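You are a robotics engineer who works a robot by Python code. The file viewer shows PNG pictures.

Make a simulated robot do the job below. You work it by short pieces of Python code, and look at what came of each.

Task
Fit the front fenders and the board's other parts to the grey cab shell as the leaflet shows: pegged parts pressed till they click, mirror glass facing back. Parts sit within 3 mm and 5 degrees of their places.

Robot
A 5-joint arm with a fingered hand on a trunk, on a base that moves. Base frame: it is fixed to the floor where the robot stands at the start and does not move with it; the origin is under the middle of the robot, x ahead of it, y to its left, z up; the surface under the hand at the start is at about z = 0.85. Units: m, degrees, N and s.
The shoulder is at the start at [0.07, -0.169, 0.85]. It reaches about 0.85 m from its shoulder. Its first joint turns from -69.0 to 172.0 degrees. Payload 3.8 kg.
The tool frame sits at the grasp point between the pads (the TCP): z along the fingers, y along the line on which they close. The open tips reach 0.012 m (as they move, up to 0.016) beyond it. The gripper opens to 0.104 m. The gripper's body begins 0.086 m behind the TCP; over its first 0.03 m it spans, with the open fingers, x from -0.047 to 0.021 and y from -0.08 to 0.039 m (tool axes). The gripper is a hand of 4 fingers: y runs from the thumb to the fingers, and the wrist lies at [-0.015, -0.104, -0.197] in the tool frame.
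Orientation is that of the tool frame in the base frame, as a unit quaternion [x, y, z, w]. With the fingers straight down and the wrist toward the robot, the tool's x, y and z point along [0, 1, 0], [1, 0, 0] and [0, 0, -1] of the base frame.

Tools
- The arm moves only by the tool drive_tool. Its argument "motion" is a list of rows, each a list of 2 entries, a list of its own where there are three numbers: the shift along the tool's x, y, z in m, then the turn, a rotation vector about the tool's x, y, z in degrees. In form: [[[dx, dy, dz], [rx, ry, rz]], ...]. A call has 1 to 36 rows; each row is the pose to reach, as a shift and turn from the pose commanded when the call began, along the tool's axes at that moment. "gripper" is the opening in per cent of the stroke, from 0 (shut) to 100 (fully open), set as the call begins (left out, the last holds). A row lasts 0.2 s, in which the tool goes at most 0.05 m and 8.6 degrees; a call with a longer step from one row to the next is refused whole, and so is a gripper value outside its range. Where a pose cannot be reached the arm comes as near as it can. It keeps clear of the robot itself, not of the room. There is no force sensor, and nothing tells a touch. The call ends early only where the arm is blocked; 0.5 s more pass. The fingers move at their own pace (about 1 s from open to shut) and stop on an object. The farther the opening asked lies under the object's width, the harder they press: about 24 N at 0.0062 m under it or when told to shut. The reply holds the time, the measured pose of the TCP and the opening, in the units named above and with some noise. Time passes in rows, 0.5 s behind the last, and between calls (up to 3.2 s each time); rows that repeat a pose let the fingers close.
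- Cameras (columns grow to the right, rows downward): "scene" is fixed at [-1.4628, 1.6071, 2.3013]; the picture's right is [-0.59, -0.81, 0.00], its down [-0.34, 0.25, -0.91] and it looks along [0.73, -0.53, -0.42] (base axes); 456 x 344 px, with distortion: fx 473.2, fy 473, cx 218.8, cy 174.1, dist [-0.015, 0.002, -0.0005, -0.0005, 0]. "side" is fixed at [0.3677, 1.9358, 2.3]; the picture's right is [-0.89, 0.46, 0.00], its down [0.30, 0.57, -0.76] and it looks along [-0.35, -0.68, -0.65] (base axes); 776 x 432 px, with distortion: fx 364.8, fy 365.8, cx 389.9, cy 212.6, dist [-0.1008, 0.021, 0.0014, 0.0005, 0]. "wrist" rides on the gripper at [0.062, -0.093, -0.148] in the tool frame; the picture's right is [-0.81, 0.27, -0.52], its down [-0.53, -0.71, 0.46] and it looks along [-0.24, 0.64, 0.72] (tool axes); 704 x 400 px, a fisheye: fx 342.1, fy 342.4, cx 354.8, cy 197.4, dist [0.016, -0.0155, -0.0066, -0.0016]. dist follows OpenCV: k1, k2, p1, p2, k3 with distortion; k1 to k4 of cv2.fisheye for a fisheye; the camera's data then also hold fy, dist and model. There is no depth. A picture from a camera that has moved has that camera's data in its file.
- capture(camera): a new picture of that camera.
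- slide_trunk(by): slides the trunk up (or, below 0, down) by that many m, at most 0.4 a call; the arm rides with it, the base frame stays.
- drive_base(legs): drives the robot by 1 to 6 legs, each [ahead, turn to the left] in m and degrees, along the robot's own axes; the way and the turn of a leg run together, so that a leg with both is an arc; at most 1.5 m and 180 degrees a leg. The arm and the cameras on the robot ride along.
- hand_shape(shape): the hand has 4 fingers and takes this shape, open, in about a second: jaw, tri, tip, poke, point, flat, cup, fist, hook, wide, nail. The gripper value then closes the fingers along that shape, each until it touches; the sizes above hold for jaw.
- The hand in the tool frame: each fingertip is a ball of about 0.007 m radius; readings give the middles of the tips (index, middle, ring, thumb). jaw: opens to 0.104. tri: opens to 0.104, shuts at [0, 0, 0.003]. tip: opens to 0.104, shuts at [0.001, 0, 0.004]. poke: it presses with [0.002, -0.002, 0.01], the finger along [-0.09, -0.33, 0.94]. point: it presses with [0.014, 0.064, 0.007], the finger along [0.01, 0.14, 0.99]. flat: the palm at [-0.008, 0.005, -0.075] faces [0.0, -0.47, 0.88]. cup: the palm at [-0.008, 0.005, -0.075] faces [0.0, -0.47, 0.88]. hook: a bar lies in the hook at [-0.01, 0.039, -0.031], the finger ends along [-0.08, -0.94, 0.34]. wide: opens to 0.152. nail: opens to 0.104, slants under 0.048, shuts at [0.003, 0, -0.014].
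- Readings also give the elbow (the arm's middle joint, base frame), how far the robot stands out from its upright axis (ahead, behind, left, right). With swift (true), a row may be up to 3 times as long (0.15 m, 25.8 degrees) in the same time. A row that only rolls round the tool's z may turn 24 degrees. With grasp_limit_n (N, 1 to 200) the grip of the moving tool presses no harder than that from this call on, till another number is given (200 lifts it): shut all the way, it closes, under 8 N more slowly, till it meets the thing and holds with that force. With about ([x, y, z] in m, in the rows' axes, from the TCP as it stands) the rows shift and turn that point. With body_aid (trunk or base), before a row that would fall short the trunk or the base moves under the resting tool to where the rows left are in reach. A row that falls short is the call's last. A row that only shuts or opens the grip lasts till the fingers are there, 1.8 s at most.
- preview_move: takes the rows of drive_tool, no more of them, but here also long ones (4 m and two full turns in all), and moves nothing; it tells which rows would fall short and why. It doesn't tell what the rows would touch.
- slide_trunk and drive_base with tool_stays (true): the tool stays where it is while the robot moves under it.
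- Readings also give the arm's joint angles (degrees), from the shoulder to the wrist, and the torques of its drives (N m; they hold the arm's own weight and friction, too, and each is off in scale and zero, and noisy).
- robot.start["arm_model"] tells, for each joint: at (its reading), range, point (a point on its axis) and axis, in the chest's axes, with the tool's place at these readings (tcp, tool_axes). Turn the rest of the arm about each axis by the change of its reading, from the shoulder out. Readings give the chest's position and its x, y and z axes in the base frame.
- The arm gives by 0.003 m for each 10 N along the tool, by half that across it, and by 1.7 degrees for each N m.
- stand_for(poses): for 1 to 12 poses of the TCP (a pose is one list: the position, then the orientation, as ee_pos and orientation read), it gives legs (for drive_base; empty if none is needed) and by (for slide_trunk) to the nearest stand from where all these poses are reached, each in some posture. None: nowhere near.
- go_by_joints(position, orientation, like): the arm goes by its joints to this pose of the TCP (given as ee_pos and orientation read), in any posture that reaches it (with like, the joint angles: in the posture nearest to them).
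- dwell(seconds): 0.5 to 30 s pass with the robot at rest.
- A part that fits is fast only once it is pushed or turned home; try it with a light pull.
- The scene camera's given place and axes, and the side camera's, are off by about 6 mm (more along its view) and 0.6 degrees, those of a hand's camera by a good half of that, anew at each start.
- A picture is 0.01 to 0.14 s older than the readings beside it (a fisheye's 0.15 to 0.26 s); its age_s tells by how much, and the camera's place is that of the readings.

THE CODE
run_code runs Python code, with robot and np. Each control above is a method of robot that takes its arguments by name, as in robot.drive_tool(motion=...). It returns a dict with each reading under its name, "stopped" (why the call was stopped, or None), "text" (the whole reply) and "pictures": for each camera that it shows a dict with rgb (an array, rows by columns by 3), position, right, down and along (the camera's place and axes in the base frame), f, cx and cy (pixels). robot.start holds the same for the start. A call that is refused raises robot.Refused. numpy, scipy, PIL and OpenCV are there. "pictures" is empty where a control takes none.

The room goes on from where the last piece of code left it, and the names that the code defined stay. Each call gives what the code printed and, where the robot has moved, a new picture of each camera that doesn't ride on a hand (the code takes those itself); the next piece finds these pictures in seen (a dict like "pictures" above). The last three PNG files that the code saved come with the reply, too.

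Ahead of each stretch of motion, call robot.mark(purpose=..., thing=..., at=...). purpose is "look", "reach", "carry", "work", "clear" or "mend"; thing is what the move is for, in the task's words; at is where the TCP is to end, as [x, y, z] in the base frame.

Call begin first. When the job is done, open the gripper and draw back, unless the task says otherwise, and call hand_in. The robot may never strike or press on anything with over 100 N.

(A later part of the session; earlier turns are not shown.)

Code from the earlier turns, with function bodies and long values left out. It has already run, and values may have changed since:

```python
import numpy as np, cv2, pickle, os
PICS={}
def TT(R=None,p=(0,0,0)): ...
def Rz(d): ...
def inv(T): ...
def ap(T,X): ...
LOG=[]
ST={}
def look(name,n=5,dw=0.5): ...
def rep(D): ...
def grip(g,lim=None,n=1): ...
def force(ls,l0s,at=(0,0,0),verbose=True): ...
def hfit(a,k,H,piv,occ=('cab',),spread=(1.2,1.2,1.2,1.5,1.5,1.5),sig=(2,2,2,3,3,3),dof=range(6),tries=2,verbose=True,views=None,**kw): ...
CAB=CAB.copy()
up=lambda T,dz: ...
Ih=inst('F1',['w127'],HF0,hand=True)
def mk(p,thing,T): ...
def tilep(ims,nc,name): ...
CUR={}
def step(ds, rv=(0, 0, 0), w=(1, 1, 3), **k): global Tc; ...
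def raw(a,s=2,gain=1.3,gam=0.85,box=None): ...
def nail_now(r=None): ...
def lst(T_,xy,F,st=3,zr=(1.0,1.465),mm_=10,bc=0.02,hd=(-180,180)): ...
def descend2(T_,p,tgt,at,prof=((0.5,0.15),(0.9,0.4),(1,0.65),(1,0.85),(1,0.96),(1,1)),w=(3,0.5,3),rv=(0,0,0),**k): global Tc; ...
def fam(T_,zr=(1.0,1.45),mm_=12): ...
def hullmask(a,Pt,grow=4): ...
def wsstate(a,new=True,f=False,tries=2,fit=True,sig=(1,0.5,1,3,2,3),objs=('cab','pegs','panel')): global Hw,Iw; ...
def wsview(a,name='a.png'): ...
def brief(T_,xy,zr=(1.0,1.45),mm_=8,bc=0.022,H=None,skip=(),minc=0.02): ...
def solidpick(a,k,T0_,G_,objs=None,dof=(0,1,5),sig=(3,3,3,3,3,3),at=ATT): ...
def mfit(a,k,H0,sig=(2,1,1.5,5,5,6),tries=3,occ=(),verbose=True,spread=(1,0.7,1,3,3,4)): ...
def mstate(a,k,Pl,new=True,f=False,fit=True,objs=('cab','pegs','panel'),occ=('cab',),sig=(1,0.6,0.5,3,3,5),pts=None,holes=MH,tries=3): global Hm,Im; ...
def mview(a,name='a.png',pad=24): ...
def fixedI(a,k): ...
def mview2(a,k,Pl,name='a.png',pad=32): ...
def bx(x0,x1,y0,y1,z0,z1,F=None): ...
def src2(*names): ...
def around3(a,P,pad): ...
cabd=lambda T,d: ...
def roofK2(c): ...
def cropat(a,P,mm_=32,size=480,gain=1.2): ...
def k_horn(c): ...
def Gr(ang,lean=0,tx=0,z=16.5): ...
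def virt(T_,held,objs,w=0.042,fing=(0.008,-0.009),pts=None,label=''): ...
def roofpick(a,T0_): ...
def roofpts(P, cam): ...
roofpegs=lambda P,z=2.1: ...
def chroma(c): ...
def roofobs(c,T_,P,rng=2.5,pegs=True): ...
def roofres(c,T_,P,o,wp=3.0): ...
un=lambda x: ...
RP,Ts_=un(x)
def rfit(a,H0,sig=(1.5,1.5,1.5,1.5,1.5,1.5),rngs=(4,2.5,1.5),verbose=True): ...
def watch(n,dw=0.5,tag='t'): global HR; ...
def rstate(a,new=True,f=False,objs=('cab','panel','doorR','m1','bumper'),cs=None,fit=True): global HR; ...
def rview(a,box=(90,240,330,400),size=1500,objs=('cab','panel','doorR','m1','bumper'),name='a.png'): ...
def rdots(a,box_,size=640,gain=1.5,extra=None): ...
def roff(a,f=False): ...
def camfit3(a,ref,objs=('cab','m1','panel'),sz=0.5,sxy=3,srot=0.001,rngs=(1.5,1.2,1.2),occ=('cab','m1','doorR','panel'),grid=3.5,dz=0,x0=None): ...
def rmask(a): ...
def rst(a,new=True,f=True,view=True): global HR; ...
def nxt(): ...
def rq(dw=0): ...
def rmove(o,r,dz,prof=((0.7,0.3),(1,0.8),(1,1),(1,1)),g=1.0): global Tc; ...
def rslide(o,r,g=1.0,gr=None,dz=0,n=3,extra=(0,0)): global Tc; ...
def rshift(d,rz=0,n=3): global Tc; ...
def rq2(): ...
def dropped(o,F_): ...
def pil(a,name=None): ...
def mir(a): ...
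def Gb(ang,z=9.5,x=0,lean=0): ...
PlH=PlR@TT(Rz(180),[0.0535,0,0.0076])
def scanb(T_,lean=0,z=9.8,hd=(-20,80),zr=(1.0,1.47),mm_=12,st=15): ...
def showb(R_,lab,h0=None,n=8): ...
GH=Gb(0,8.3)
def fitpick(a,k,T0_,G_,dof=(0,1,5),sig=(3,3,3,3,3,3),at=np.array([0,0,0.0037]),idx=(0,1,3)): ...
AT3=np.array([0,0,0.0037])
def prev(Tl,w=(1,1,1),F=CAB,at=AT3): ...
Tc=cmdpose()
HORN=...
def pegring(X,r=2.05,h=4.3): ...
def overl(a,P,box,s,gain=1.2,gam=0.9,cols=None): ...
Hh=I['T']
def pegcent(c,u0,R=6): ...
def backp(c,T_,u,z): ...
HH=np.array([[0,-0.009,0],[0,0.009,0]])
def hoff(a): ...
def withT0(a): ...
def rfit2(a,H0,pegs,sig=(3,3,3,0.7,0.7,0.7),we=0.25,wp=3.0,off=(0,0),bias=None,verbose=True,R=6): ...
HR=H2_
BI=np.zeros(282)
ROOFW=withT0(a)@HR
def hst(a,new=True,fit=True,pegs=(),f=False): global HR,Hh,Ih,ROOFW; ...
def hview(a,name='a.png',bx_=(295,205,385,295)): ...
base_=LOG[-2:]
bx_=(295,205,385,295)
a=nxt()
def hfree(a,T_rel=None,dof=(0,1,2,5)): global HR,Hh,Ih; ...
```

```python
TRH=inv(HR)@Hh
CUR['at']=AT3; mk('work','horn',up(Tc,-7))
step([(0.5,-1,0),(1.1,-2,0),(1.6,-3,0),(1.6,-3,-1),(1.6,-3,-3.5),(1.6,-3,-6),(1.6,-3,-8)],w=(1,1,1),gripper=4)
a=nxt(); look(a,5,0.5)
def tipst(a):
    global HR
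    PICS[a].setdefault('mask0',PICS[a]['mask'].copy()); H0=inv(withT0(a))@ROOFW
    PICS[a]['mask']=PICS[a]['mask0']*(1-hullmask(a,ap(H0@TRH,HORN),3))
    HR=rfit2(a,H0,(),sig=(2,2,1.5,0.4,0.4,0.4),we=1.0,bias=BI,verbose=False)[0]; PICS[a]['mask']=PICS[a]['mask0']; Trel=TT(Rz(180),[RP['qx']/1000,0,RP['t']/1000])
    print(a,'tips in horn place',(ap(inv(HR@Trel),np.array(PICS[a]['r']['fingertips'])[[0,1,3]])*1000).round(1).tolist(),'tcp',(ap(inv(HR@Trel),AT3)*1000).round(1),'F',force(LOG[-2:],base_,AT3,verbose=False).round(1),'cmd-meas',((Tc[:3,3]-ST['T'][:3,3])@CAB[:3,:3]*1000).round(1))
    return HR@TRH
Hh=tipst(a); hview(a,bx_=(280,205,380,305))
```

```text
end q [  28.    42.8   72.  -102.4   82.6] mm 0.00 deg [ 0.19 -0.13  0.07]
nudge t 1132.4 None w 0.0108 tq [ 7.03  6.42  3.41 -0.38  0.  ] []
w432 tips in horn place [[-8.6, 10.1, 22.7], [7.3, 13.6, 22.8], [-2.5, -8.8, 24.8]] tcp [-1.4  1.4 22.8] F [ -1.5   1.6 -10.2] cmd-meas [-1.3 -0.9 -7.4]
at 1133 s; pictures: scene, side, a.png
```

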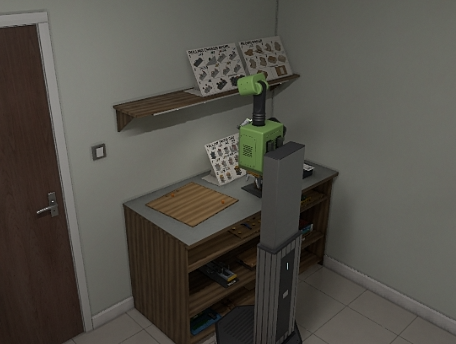

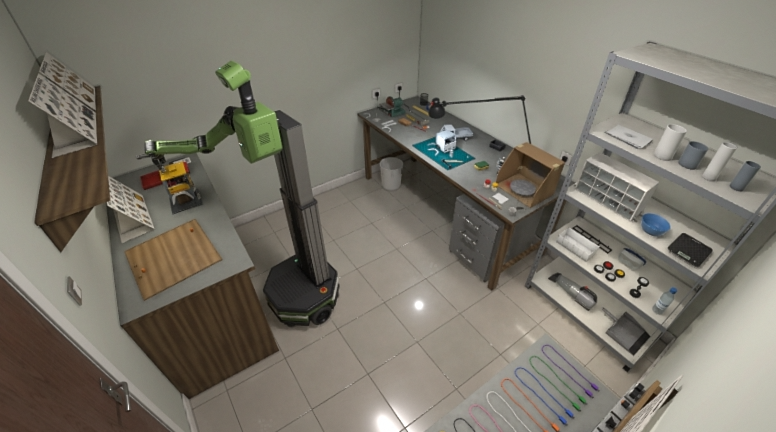

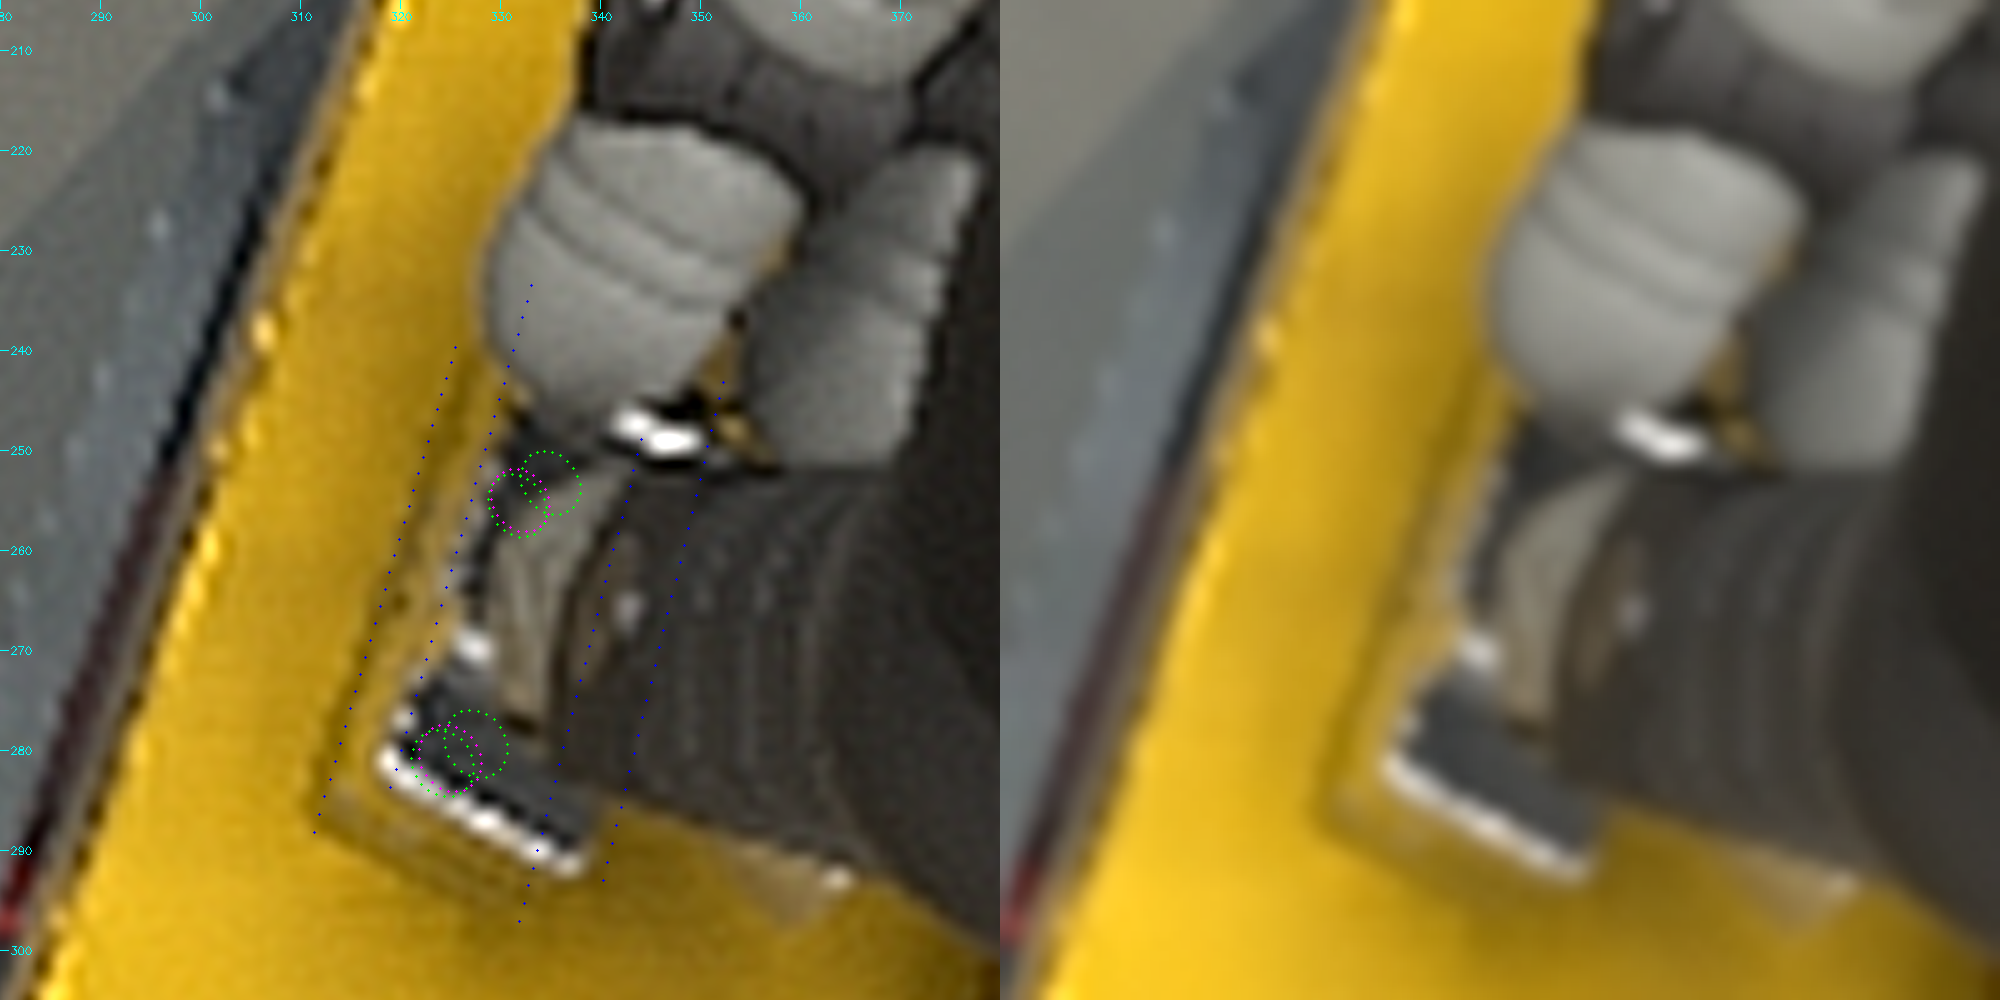

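```python
step([(0,0.2,-2.5),(0,0.4,-5),(0,0.5,-7)],w=(1,1,1))
a=nxt(); look(a,5,0.5); Hh=tipst(a)
for v in ('w432',a):
    tipst(v); I_=hfit(v,'horn',HR@TT(Rz(180),[RP['qx']/1000,0,RP['t']/1000]),np.array([0,0,0.0]),occ=(),sig=(0.3,0.3,1,2,2,1),tries=2); print(*rep(inv(HR@TT(Rz(180),[RP['qx']/1000,0,RP['t']/1000]))@I_['T']))
bx_=(290,215,370,305); tilep([raw(v,s=8.001,gain=1.3,box=bx_) for v in ('w431','w432',a)],3,'a.png')
```

```text
end q [  27.6   42.5   71.4 -101.5   83. ] mm 0.00 deg [ 0.14 -0.09  0.05]
nudge t 1133.7 None w 0.0112 tq [ 1.88  1.35  0.57 -0.64 -0.14] []
w433 tips in horn place [[-8.8, 9.7, 22.5], [7.0, 14.6, 22.2], [-2.7, -8.0, 24.8]] tcp [-1.6  1.  22.5] F [ -1.2   2.5 -22.4] cmd-meas [ -1.2  -0.7 -14.2]
w432 tips in horn place [[-8.6, 10.1, 22.7], [7.3, 13.6, 22.8], [-2.5, -8.8, 24.8]] tcp [-1.4  1.4 22.8] F [ -1.2   2.5 -22.4] cmd-meas [ -1.2  -0.7 -14.2]
  hfit w432 score 94 change at piv [-0.29  0.2  -0.36] [ 0.26  4.49 -1.04]
  hfit w432 score 63 change at piv [0.35 0.21 2.26] [-0.97 -0.58 -1.3 ]
[-0.29  0.2  -0.36] [ 0.26  4.49 -1.04]
w433 tips in horn place [[-8.8, 9.7, 22.5], [7.0, 14.6, 22.2], [-2.7, -8.0, 24.8]] tcp [-1.6  1.  22.5] F [ -1.2   2.5 -22.4] cmd-meas [ -1.2  -0.7 -14.2]
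  hfit w433 score 94 change at piv [-0.36  0.15 -0.69] [-0.38  4.3  -1.13]
  hfit w433 score 73 change at piv [0.37 0.16 2.11] [-1.28 -1.37 -0.9 ]
[-0.36  0.15 -0.69] [-0.38  4.3  -1.13]
at 1134 s; pictures: scene, side, a.png
```

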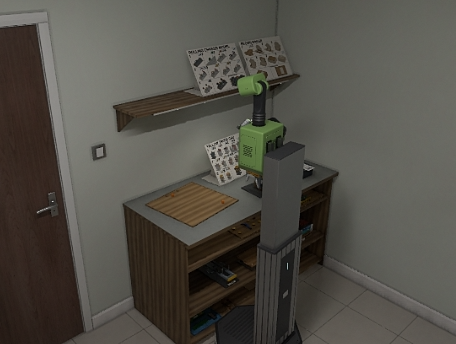

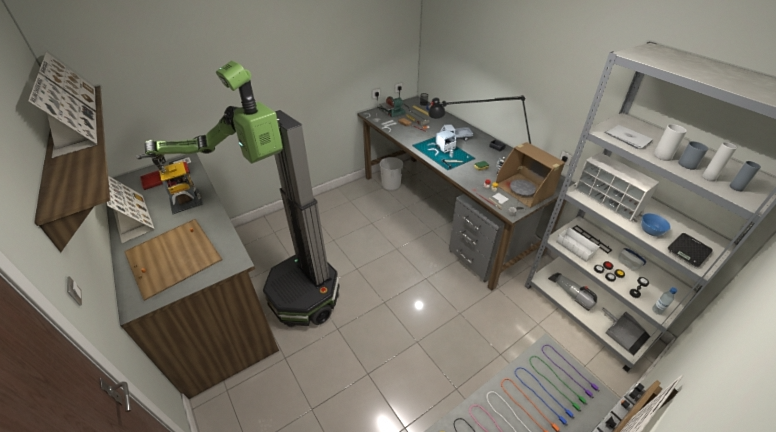

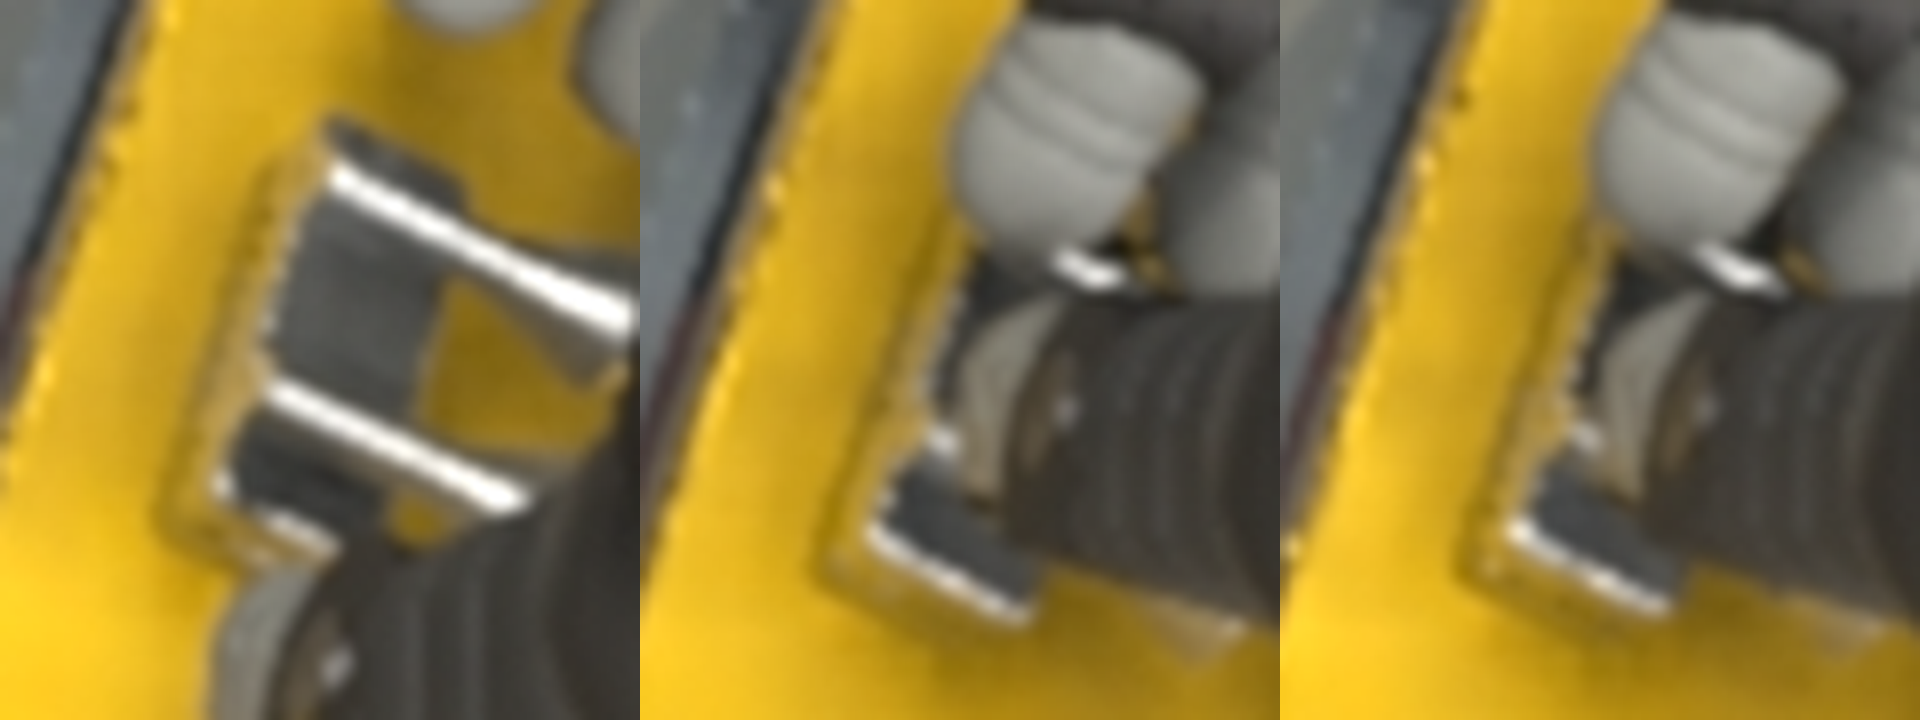

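```python
step([(0.4,-0.2,6),(0.8,-0.4,12),(1.0,-0.5,16.5)],w=(1,1,1))
step([(0,0,0.3),(0,0,0.3),(0,0,0),(-0.3,0,-2),(-0.6,0,-5)],w=(1,1,1),gripper=41)
a=nxt(); look(a,5,0.5)
o,r=hfree(a); TRH2=inv(HR)@Hh; o,r=hfree(a,dof=range(6)); hview(a,bx_=(280,205,380,305)); _=tipst(a)
```

```text
end q [  28.8   43.2   72.7 -103.6   82. ] mm 0.00 deg [-0.18  0.13 -0.07]
nudge t 1135.4 None w 0.0061 tq [11.22 11.71  6.74  0.37  0.1 ] []
end q [  28.3   43.    72.4 -103.    82.4] mm 0.00 deg [ 0.01 -0.01  0.  ]
nudge t 1137.4 None w 0.0427 tq [11.19 10.5   6.96  0.37  0.06] []
 rfit2 w434 d [-0.28  0.05  1.39 -0.43 -0.29  0.24] pegres [] {'left': (7, 1.5), 'right': (7, -0.41), 'rear': (64, 1.78), 'visor': (42, 1.09)}
  hfit w434 score 141 change at piv [-0.15  0.16  0.09] [-0.   0.  -1.2]
  hfit w434 score 133 change at piv [0.7  0.03 0.4 ] [-0.    0.   -1.45]
w434 holes (roof axes) [[0.34, -0.23, 0.09], [-0.04, -0.08, 0.09]] deg [ 0.  -0.  -1.2] tips z above roof [21.1 20.9 22.5] roof vs kin [ 0.77 -1.17  2.13] [-0.13 -0.03  0.29] w 0.0427
tips in horn place [[-8.2, 29.8, 21.1], [9.8, 28.9, 20.9], [-3.4, -28.3, 22.5]] tool [ 0.13 -0.18 -4.43]
 rfit2 w434 d [-0.28  0.05  1.39 -0.43 -0.29  0.24] pegres [] {'left': (7, 1.5), 'right': (7, -0.41), 'rear': (64, 1.78), 'visor': (42, 1.09)}
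  hfit w434 score 161 change at piv [-0.38  0.07  0.19] [-0.21  1.3  -1.98]
  hfit w434 score 135 change at piv [ 0.84 -0.    0.37] [-0.   -0.82 -2.42]
w434 holes (roof axes) [[0.83, -0.13, 0.23], [0.21, 0.03, 0.16]] deg [ 0.21 -1.3  -1.98] tips z above roof [21.1 20.9 22.5] roof vs kin [ 0.77 -1.17  2.13] [-0.13 -0.03  0.29] w 0.0427
tips in horn place [[-8.2, 29.8, 21.1], [9.8, 28.9, 20.9], [-3.4, -28.3, 22.5]] tool [ 0.13 -0.18 -4.43]
w434 tips in horn place [[-8.2, 29.8, 21.1], [9.8, 28.9, 20.9], [-3.4, -28.3, 22.5]] tcp [-1.4  1.1 21.6] F [-0.   0.9  0.7] cmd-meas [ 0.2 -0.7 -1.3]
at 1138 s; pictures: scene, side, a.png
```

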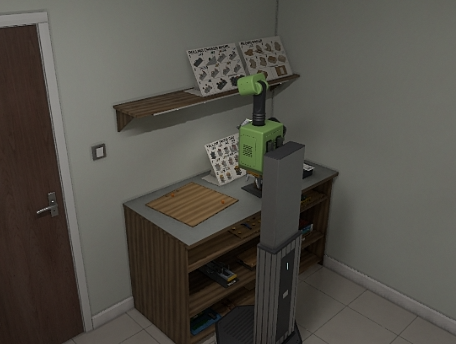

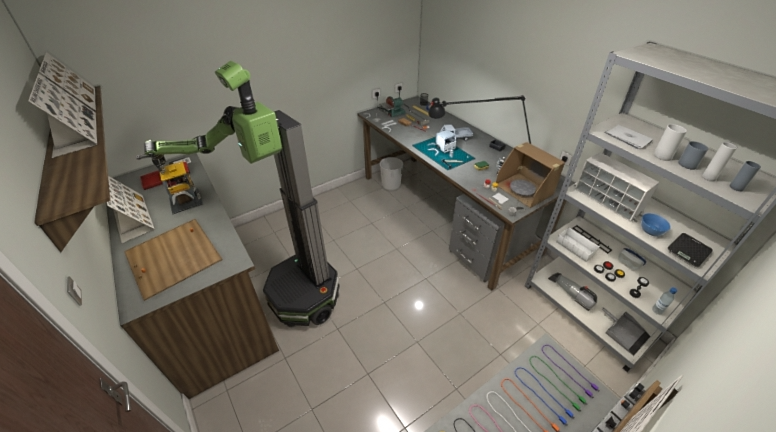

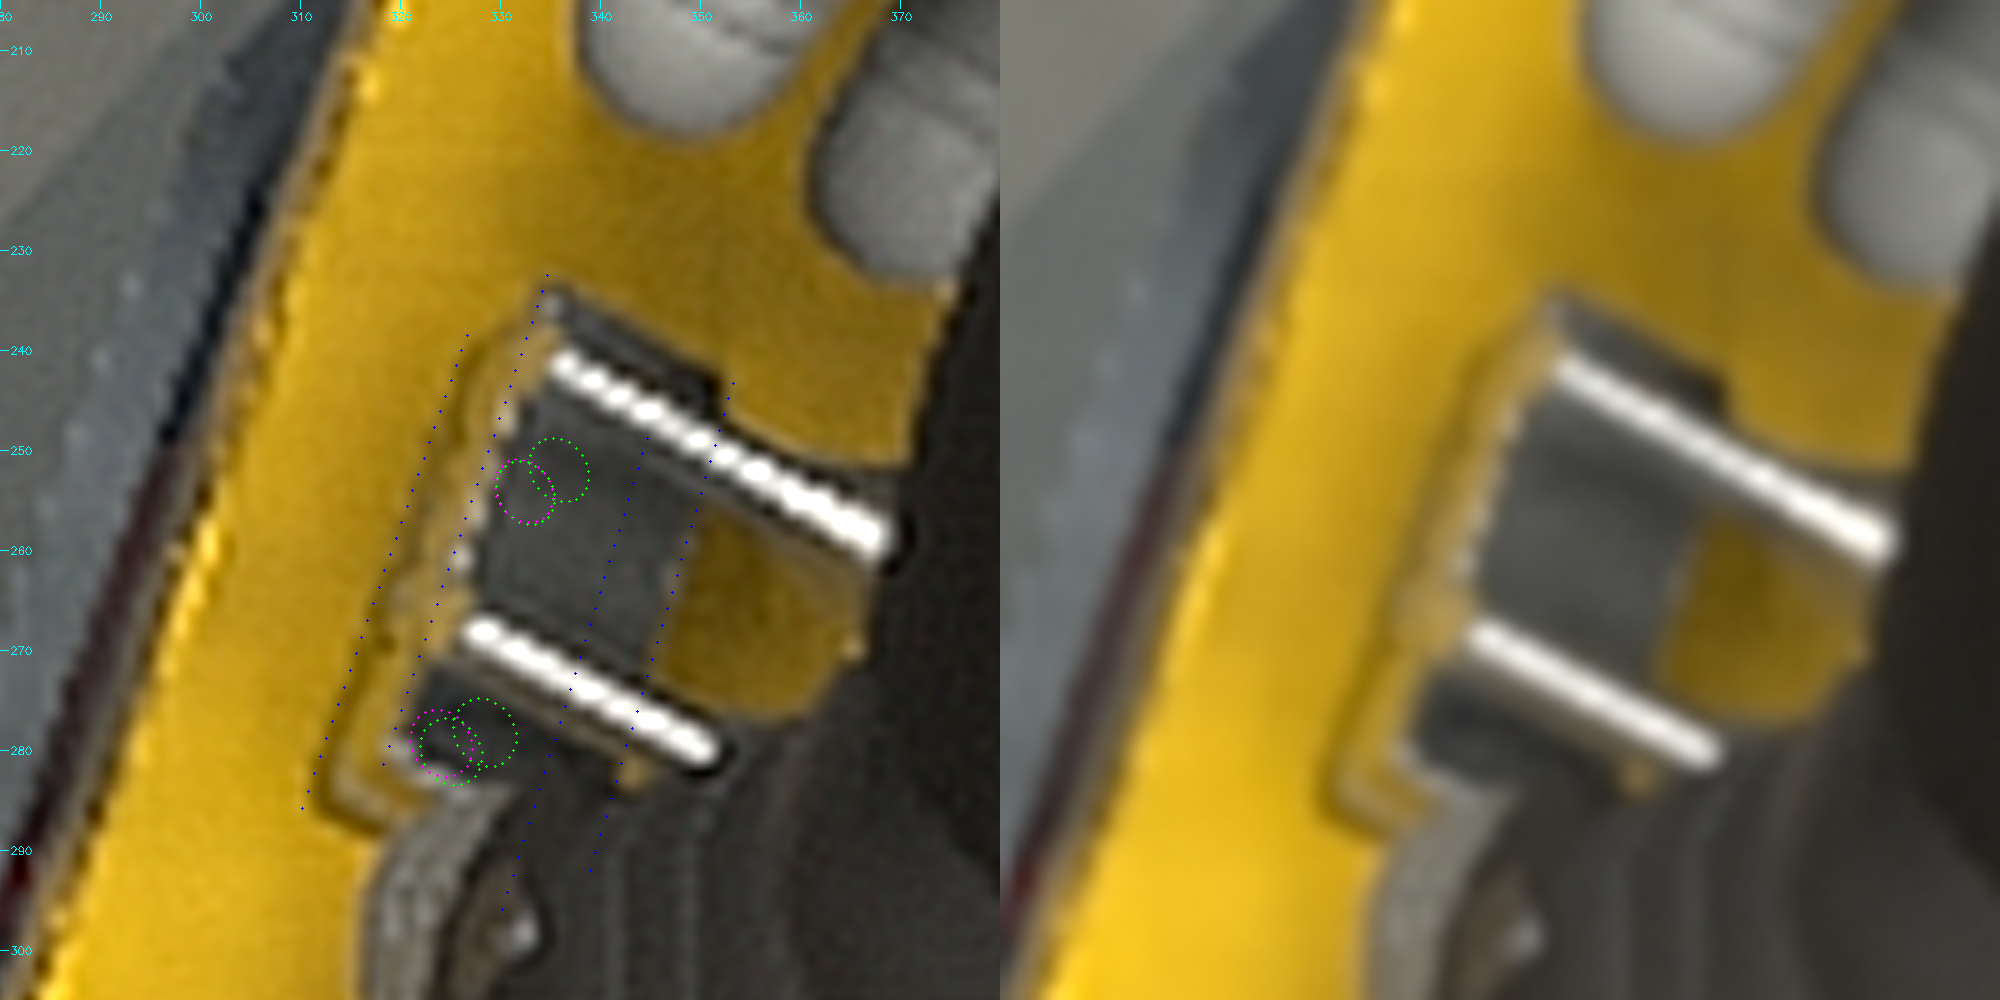

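```python
TRH=TRH2; CUR['at']=AT3
step([(-1.3,0.6,-3),(-2.3,1.0,-7.5),(-2.5,1.0,-11),(-2.5,1.0,-12.3)],w=(1,1,1))
r_=grip(22,lim=14,n=2)
a=nxt(); look(a,5,0.5); _=tipst(a); a1=a
step([(0,0,1.5),(0,0,3),(0,0,4)],w=(1,1,1))
a=nxt(); look(a,5,0.5); _=tipst(a)
for v in (a1,a): o,r=hfree(v,TRH)
bx_=(295,205,385,295); tilep([raw(v,s=9.001,gain=1.3,box=bx_) for v in (a1,a)],2,'a.png')
```

```text
end q [  27.2   42.5   71.9 -101.7   83.3] mm 0.00 deg [-0.01  0.01 -0.  ]
nudge t 1139.0 None w 0.0427 tq [10.73 10.68  6.58  0.35  0.12] []
grip t 1140.6 w 0.0269 tips [0.0096, 0.0207, 0.0037] [0.0006, -0.0223, 0.0029] None
w435 tips in horn place [[-6.1, 21.6, 8.0], [11.2, 18.2, 9.1], [-0.5, -22.0, 8.7]] tcp [1.9 0.2 8. ] F [ 1.2 -1.6  1.3] cmd-meas [0.6 0.5 0. ]
end q [  27.4   42.7   72.3 -102.3   83.1] mm 0.00 deg [-0.07  0.05 -0.03]
nudge t 1142.2 None w 0.0264 tq [11.67 11.42  6.55  0.24 -0.01] []
w436 tips in horn place [[-6.4, 21.9, 12.4], [10.9, 18.5, 13.5], [0.7, -21.9, 13.0]] tcp [ 1.6  0.6 12.3] F [-0.5  0.9  0.6] cmd-meas [ 0.5 -0.4  0.7]
 rfit2 w435 d [-0.26  0.44  1.95 -0.5  -0.38  0.09] pegres [] {'left': (9, 1.47), 'right': (9, -0.36), 'rear': (64, 1.77), 'visor': (34, 1.09)}
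  hfit w435 score 101 change at piv [-0.2  -0.05 -0.3 ] [-0.    0.   -0.81]
  hfit w435 score 66 change at piv [0.93 0.27 0.75] [-0.    0.   -2.89]
w435 holes (roof axes) [[0.67, -0.18, -0.21], [0.04, -0.03, -0.21]] deg [ 0.   -0.   -2.02] tips z above roof [8.  9.1 8.7] roof vs kin [ 0.8  -0.67  2.6 ] [-0.2  -0.12  0.15] w 0.0268
tips in horn place [[-6.4, 21.3, 7.9], [10.9, 18.2, 9.0], [0.1, -22.1, 8.6]] tool [ 0.15 -0.28 -3.26]
 rfit2 w436 d [-0.5   0.37  1.42 -0.3  -0.39  0.12] pegres [] {'left': (8, 1.53), 'right': (9, -0.39), 'rear': (64, 1.77), 'visor': (36, 1.11)}
  hfit w436 score 82 change at piv [1.33 1.34 2.59] [-0.    0.   -0.52]
  hfit w436 score 69 change at piv [-0.25  0.5   0.74] [ 0.   -0.    1.01]
w436 holes (roof axes) [[-0.93, -1.54, 2.67], [-1.47, -1.39, 2.67]] deg [ 0.   -0.   -1.72] tips z above roof [12.4 13.5 13. ] roof vs kin [ 0.57 -0.73  2.06] [-0.   -0.13  0.17] w 0.0263
tips in horn place [[-6.7, 21.6, 12.3], [10.6, 18.6, 13.4], [1.4, -22.1, 12.9]] tool [ 0.27 -0.25 -3.18]
at 1143 s; pictures: scene, side, a.png
```

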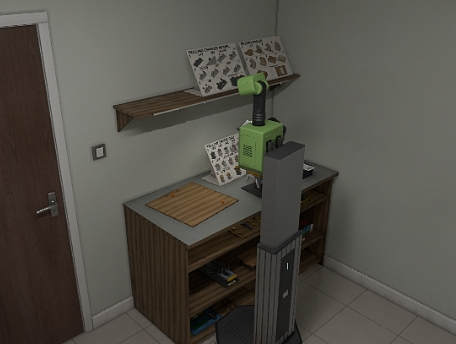

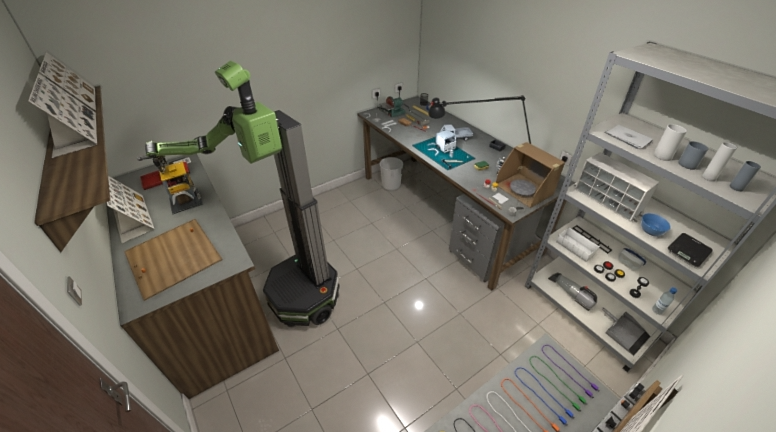

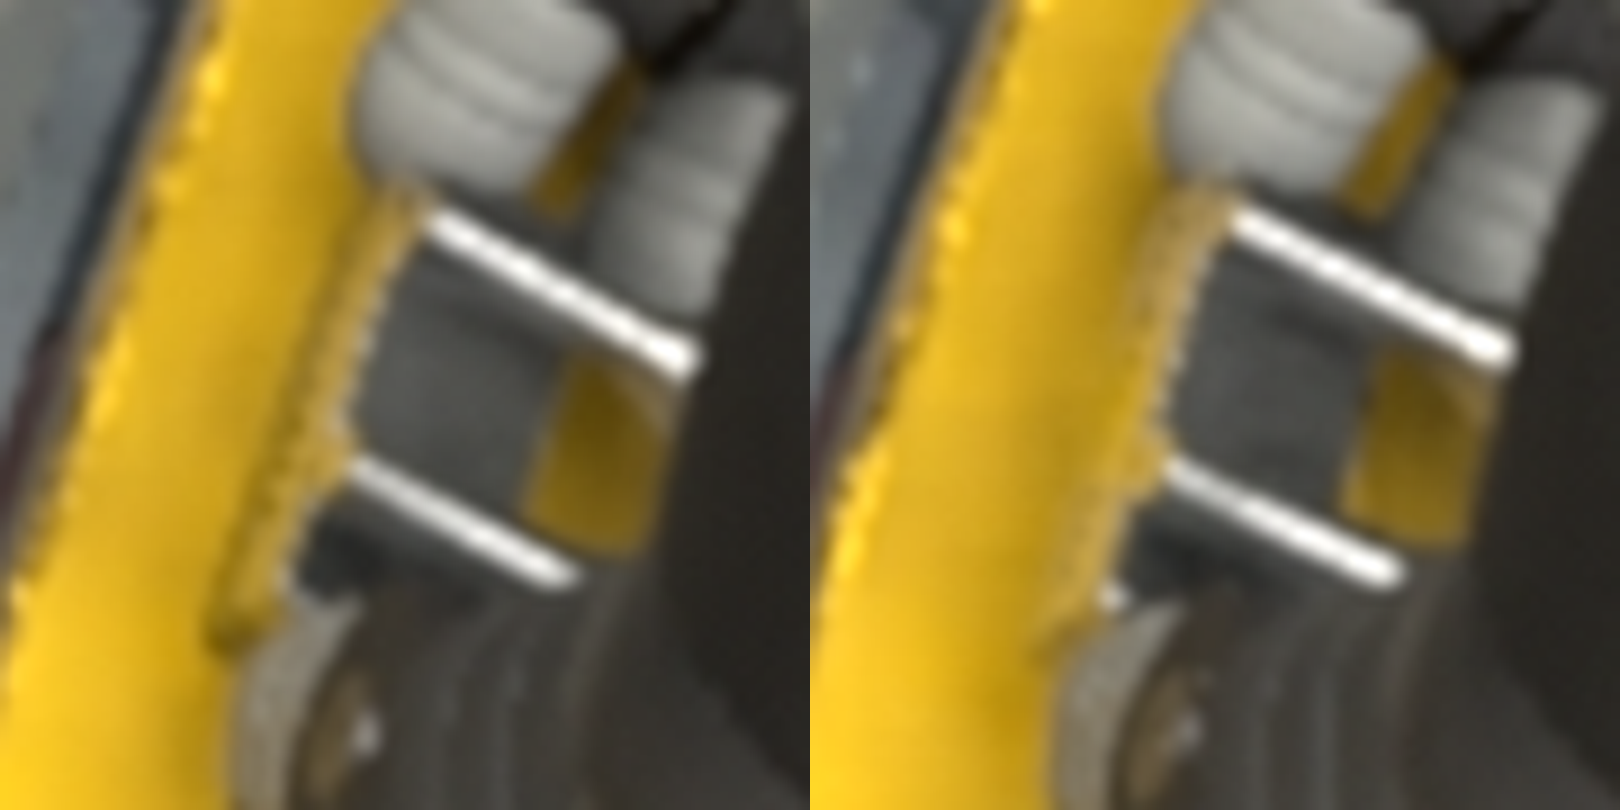

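```python
mk('mend','horn',up(Tc,-4))
_=tipst(a1); Hh=HR@TT(Rz(180-1),[RP['qx']/1000,0,RP['t']/1000]); Hreg=Hh.copy()
step([(0,0,4),(0,0,9),(0,0,12),(0,0,12),(0,0,8),(0,0,4),(0,0,1.5)],w=(1,1,1))
a=nxt(); look(a,5,0.5); _=tipst(a)
o,r=hst(a,new=False,fit=False)
print(PICS[a1]['r']['fingertips'],PICS[a]['r']['fingertips'])
bx_=(295,205,385,295); tilep([raw(v,s=9.001,gain=1.3,box=bx_) for v in (a1,a)],2,'a.png')
```

```text
w435 tips in horn place [[-6.1, 21.6, 8.0], [11.2, 18.2, 9.1], [-0.5, -22.0, 8.7]] tcp [1.9 0.2 8. ] F [-0.5  0.9  0.6] cmd-meas [ 0.5 -0.4  0.7]
end q [  27.4   42.8   72.5 -102.6   83. ] mm 0.00 deg [-0.03  0.02 -0.01]
nudge t 1144.6 None w 0.0263 tq [11.28 11.14  6.52  0.33  0.08] []
w437 tips in horn place [[-6.7, 21.7, 14.5], [10.6, 18.2, 15.6], [-1.5, -21.2, 14.9]] tcp [ 1.3  0.3 14.5] F [0.  0.1 0.1] cmd-meas [ 1.1 -1.1 -0.2]
 rfit2 w437 d [-0.29  0.74  2.11 -0.34 -0.33  0.13] pegres [] {'left': (9, 1.49), 'right': (9, -0.39), 'rear': (64, 1.76), 'visor': (38, 1.06)}
w437 holes (roof axes) [[0.7, -0.16, 6.51], [0.39, -0.01, 6.53]] deg [-0.07  0.05 -0.98] tips z above roof [14.5 15.6 14.9] roof vs kin [ 0.77 -0.38  2.82] [-0.04 -0.07  0.18] w 0.0257
[[0.0096, 0.0207, 0.0037], [-0.0079, 0.0186, 0.0027], [-0.0255, -0.0058, -0.0641], [0.0006, -0.0223, 0.0029]] [[0.0096, 0.0207, 0.0037], [-0.0079, 0.0186, 0.0027], [-0.0243, -0.0042, -0.0659], [0.0011, -0.0217, 0.0032]]
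at 1145 s; pictures: scene, side, a.png
```

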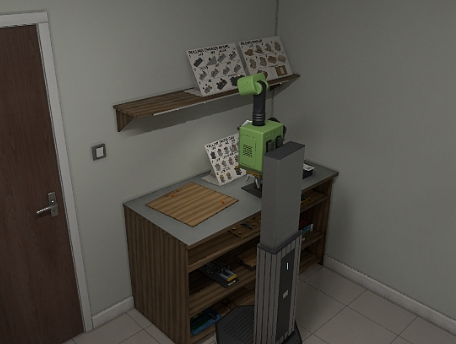

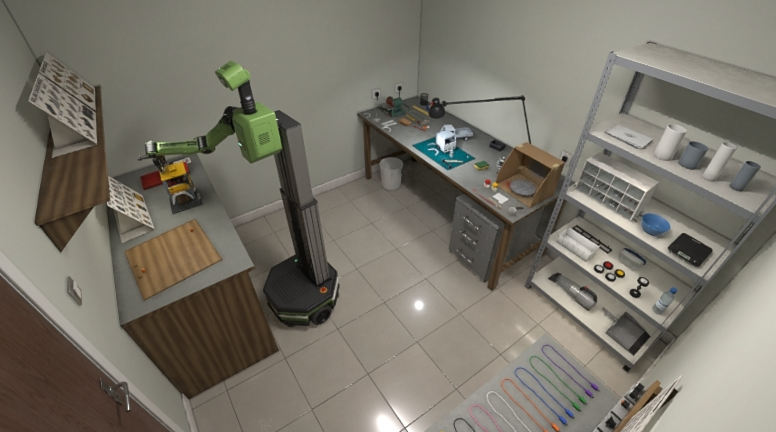

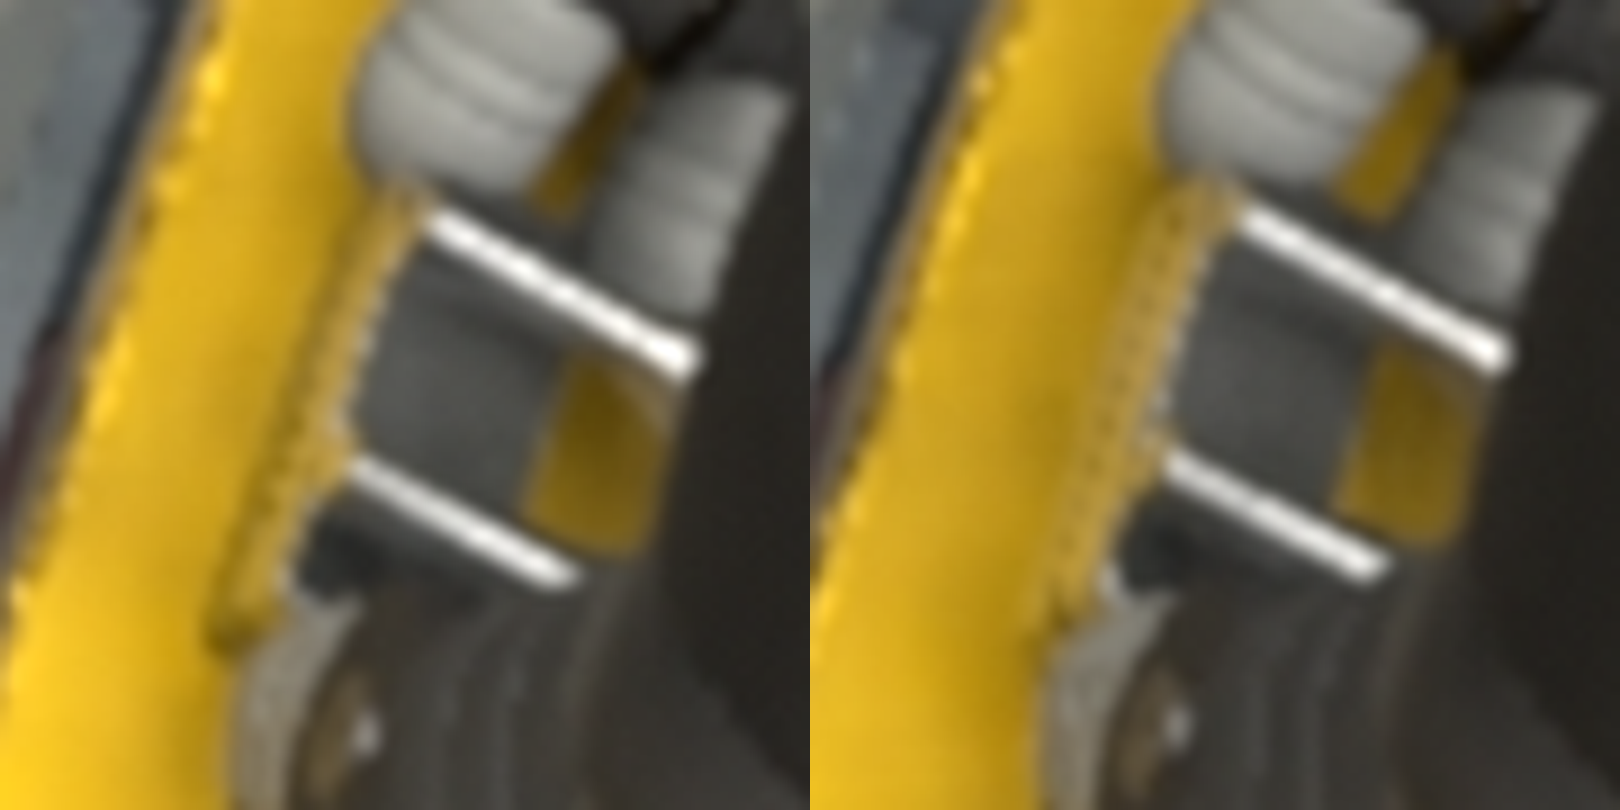

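```python
CUR['at']=ap(Hh,HH.mean(0)); mk('work','horn',up(Tc,-6.5))
step([(-0.3,0.4,-1),(-0.4,0.5,-3),(-0.4,0.5,-5),(-0.4,0.5,-7.5)],w=(1,1,1))
a=nxt(); look(a,5,0.5); _=tipst(a); a2=a
o,r=hst(a,new=False,fit=False)
bx_=(295,205,385,295); tilep([raw(v,s=7.001,gain=1.3,box=bx_) for v in (a1,'w437',a)],3,'a.png')
```

```text
end q [  27.    42.4   71.9 -101.6   83.5] mm 0.00 deg [ 0.11 -0.08  0.04]
nudge t 1146.2 None w 0.0278 tq [ 9.66 10.08  5.82  0.01  0.03] []
w438 tips in horn place [[-3.6, 21.1, 7.3], [11.1, 17.7, 8.4], [-0.0, -21.7, 8.4]] tcp [ 1.8 -0.2  7.3] F [-1.   0.6 -2.5] cmd-meas [-0.2 -0.1 -1.7]
 rfit2 w438 d [-0.55 -0.11  1.25 -0.35 -0.33  0.06] pegres [] {'left': (9, 1.54), 'right': (9, -0.31), 'rear': (64, 1.76), 'visor': (33, 1.06)}
w438 holes (roof axes) [[0.18, 0.35, -0.63], [-0.11, 0.5, -0.63]] deg [-0.02 -0.   -0.9 ] tips z above roof [7.3 8.4 8.4] roof vs kin [ 0.51 -1.17  1.94] [-0.05 -0.08  0.12] w 0.0273
at 1147 s; pictures: scene, side, a.png
```

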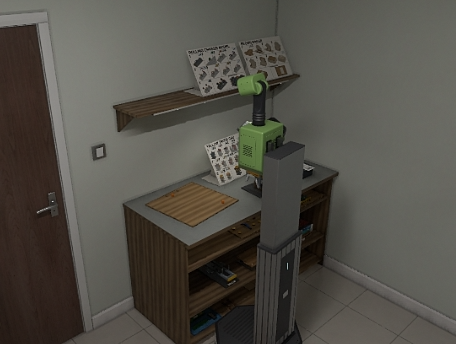

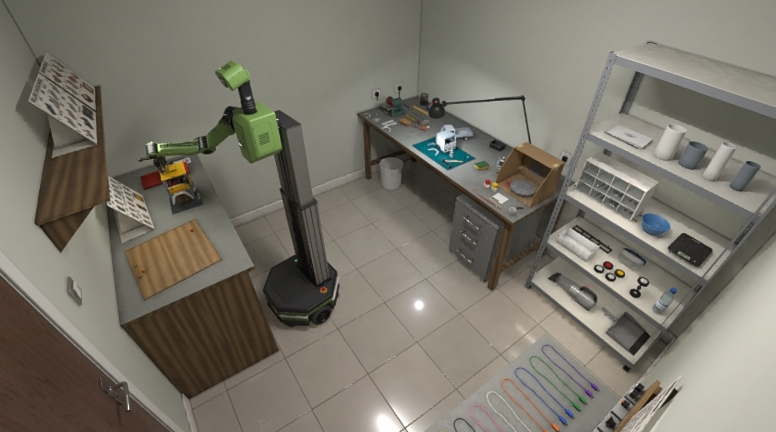

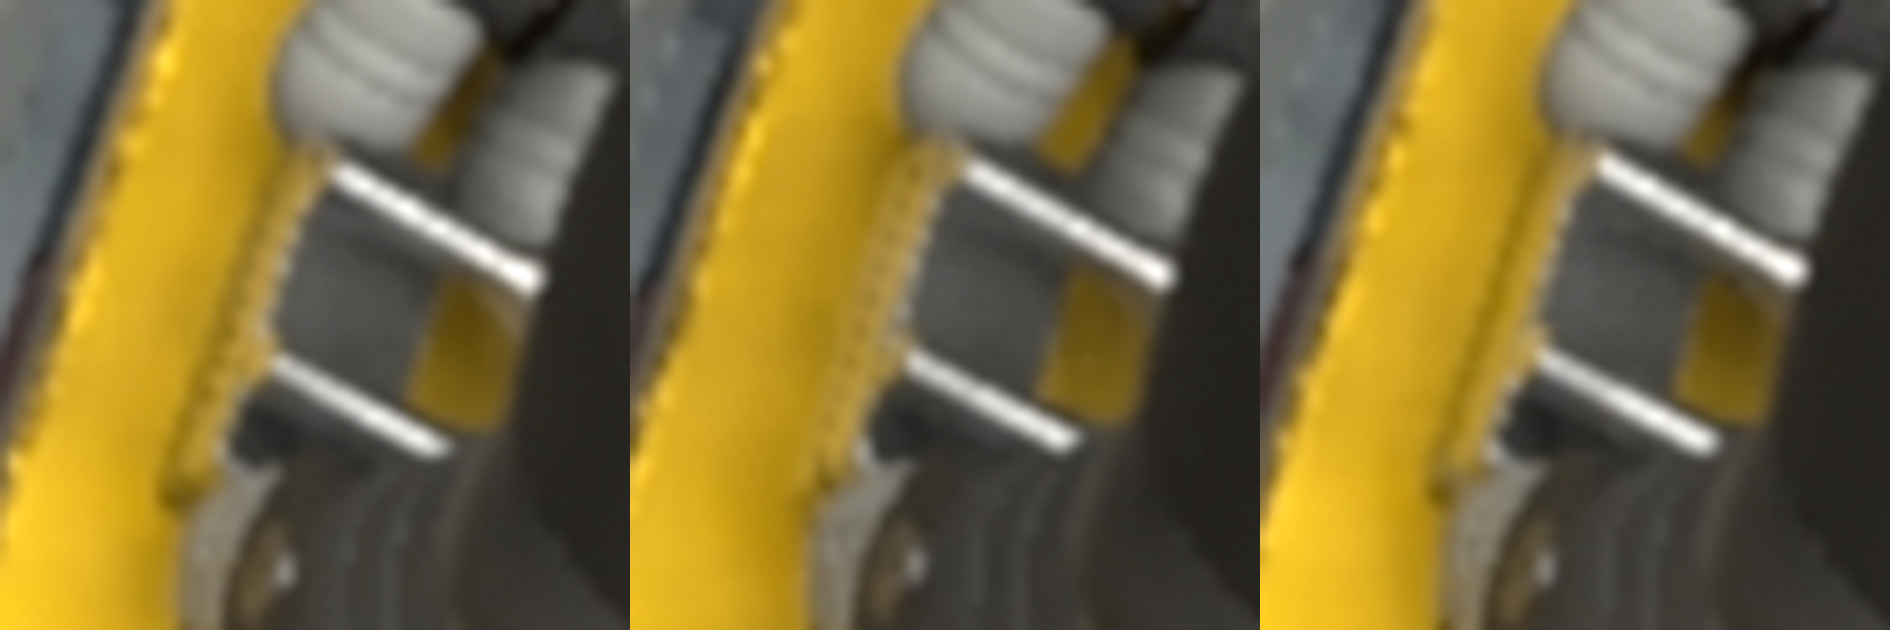

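```python
step([(0,0.2,-4),(0,0.4,-8),(0,0.6,-12),(0,0.7,-15)],w=(1,1,1))
a=nxt(); look(a,5,0.5); _=tipst(a); a3=a
Trel0=TT(Rz(180),[RP['qx']/1000,0,RP['t']/1000])
for v in (a1,a2,a3):
    _=tipst(v); I_=hfit(v,'horn',HR@Trel0,np.array([0,0,0.0]),occ=(),sig=(0.3,0.3,1,2,2,1.5),tries=2,verbose=False); print('   horn',round(I_['score']),*rep(inv(HR@Trel0)@I_['T']))
bx_=(295,205,385,295); tilep([raw(v,s=7.001,gain=1.3,box=bx_) for v in (a1,a2,a)],3,'a.png')
```

```text
end q [ 26.2  41.7  70.4 -99.4  84.2] mm 0.00 deg [ 0.34 -0.22  0.11]
nudge t 1147.8 None w 0.0277 tq [ 0.7   0.4  -0.36  0.08 -0.32] []
w439 tips in horn place [[-4.3, 20.7, 6.4], [11.7, 16.9, 7.5], [1.4, -22.4, 7.8]] tcp [ 2.6 -1.1  6.5] F [  1.2   1.6 -27.1] cmd-meas [  0.1  -1.3 -16. ]
w435 tips in horn place [[-6.1, 21.6, 8.0], [11.2, 18.2, 9.1], [-0.5, -22.0, 8.7]] tcp [1.9 0.2 8. ] F [  1.2   1.6 -27.1] cmd-meas [  0.1  -1.3 -16. ]
   horn 109 [-0.37  0.18 -0.51] [-0.01  4.73 -2.1 ]
w438 tips in horn place [[-3.6, 21.1, 7.3], [11.1, 17.7, 8.4], [-0.0, -21.7, 8.4]] tcp [ 1.8 -0.2  7.3] F [  1.2   1.6 -27.1] cmd-meas [  0.1  -1.3 -16. ]
   horn 94 [-0.29  0.13 -0.41] [-0.04  0.66 -1.25]
w439 tips in horn place [[-4.3, 20.7, 6.4], [11.7, 16.9, 7.5], [1.4, -22.4, 7.8]] tcp [ 2.6 -1.1  6.5] F [  1.2   1.6 -27.1] cmd-meas [  0.1  -1.3 -16. ]
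   horn 102 [0.22 0.   0.52] [ 1.32  0.4  -0.65]
at 1148 s; pictures: scene, side, a.png
```

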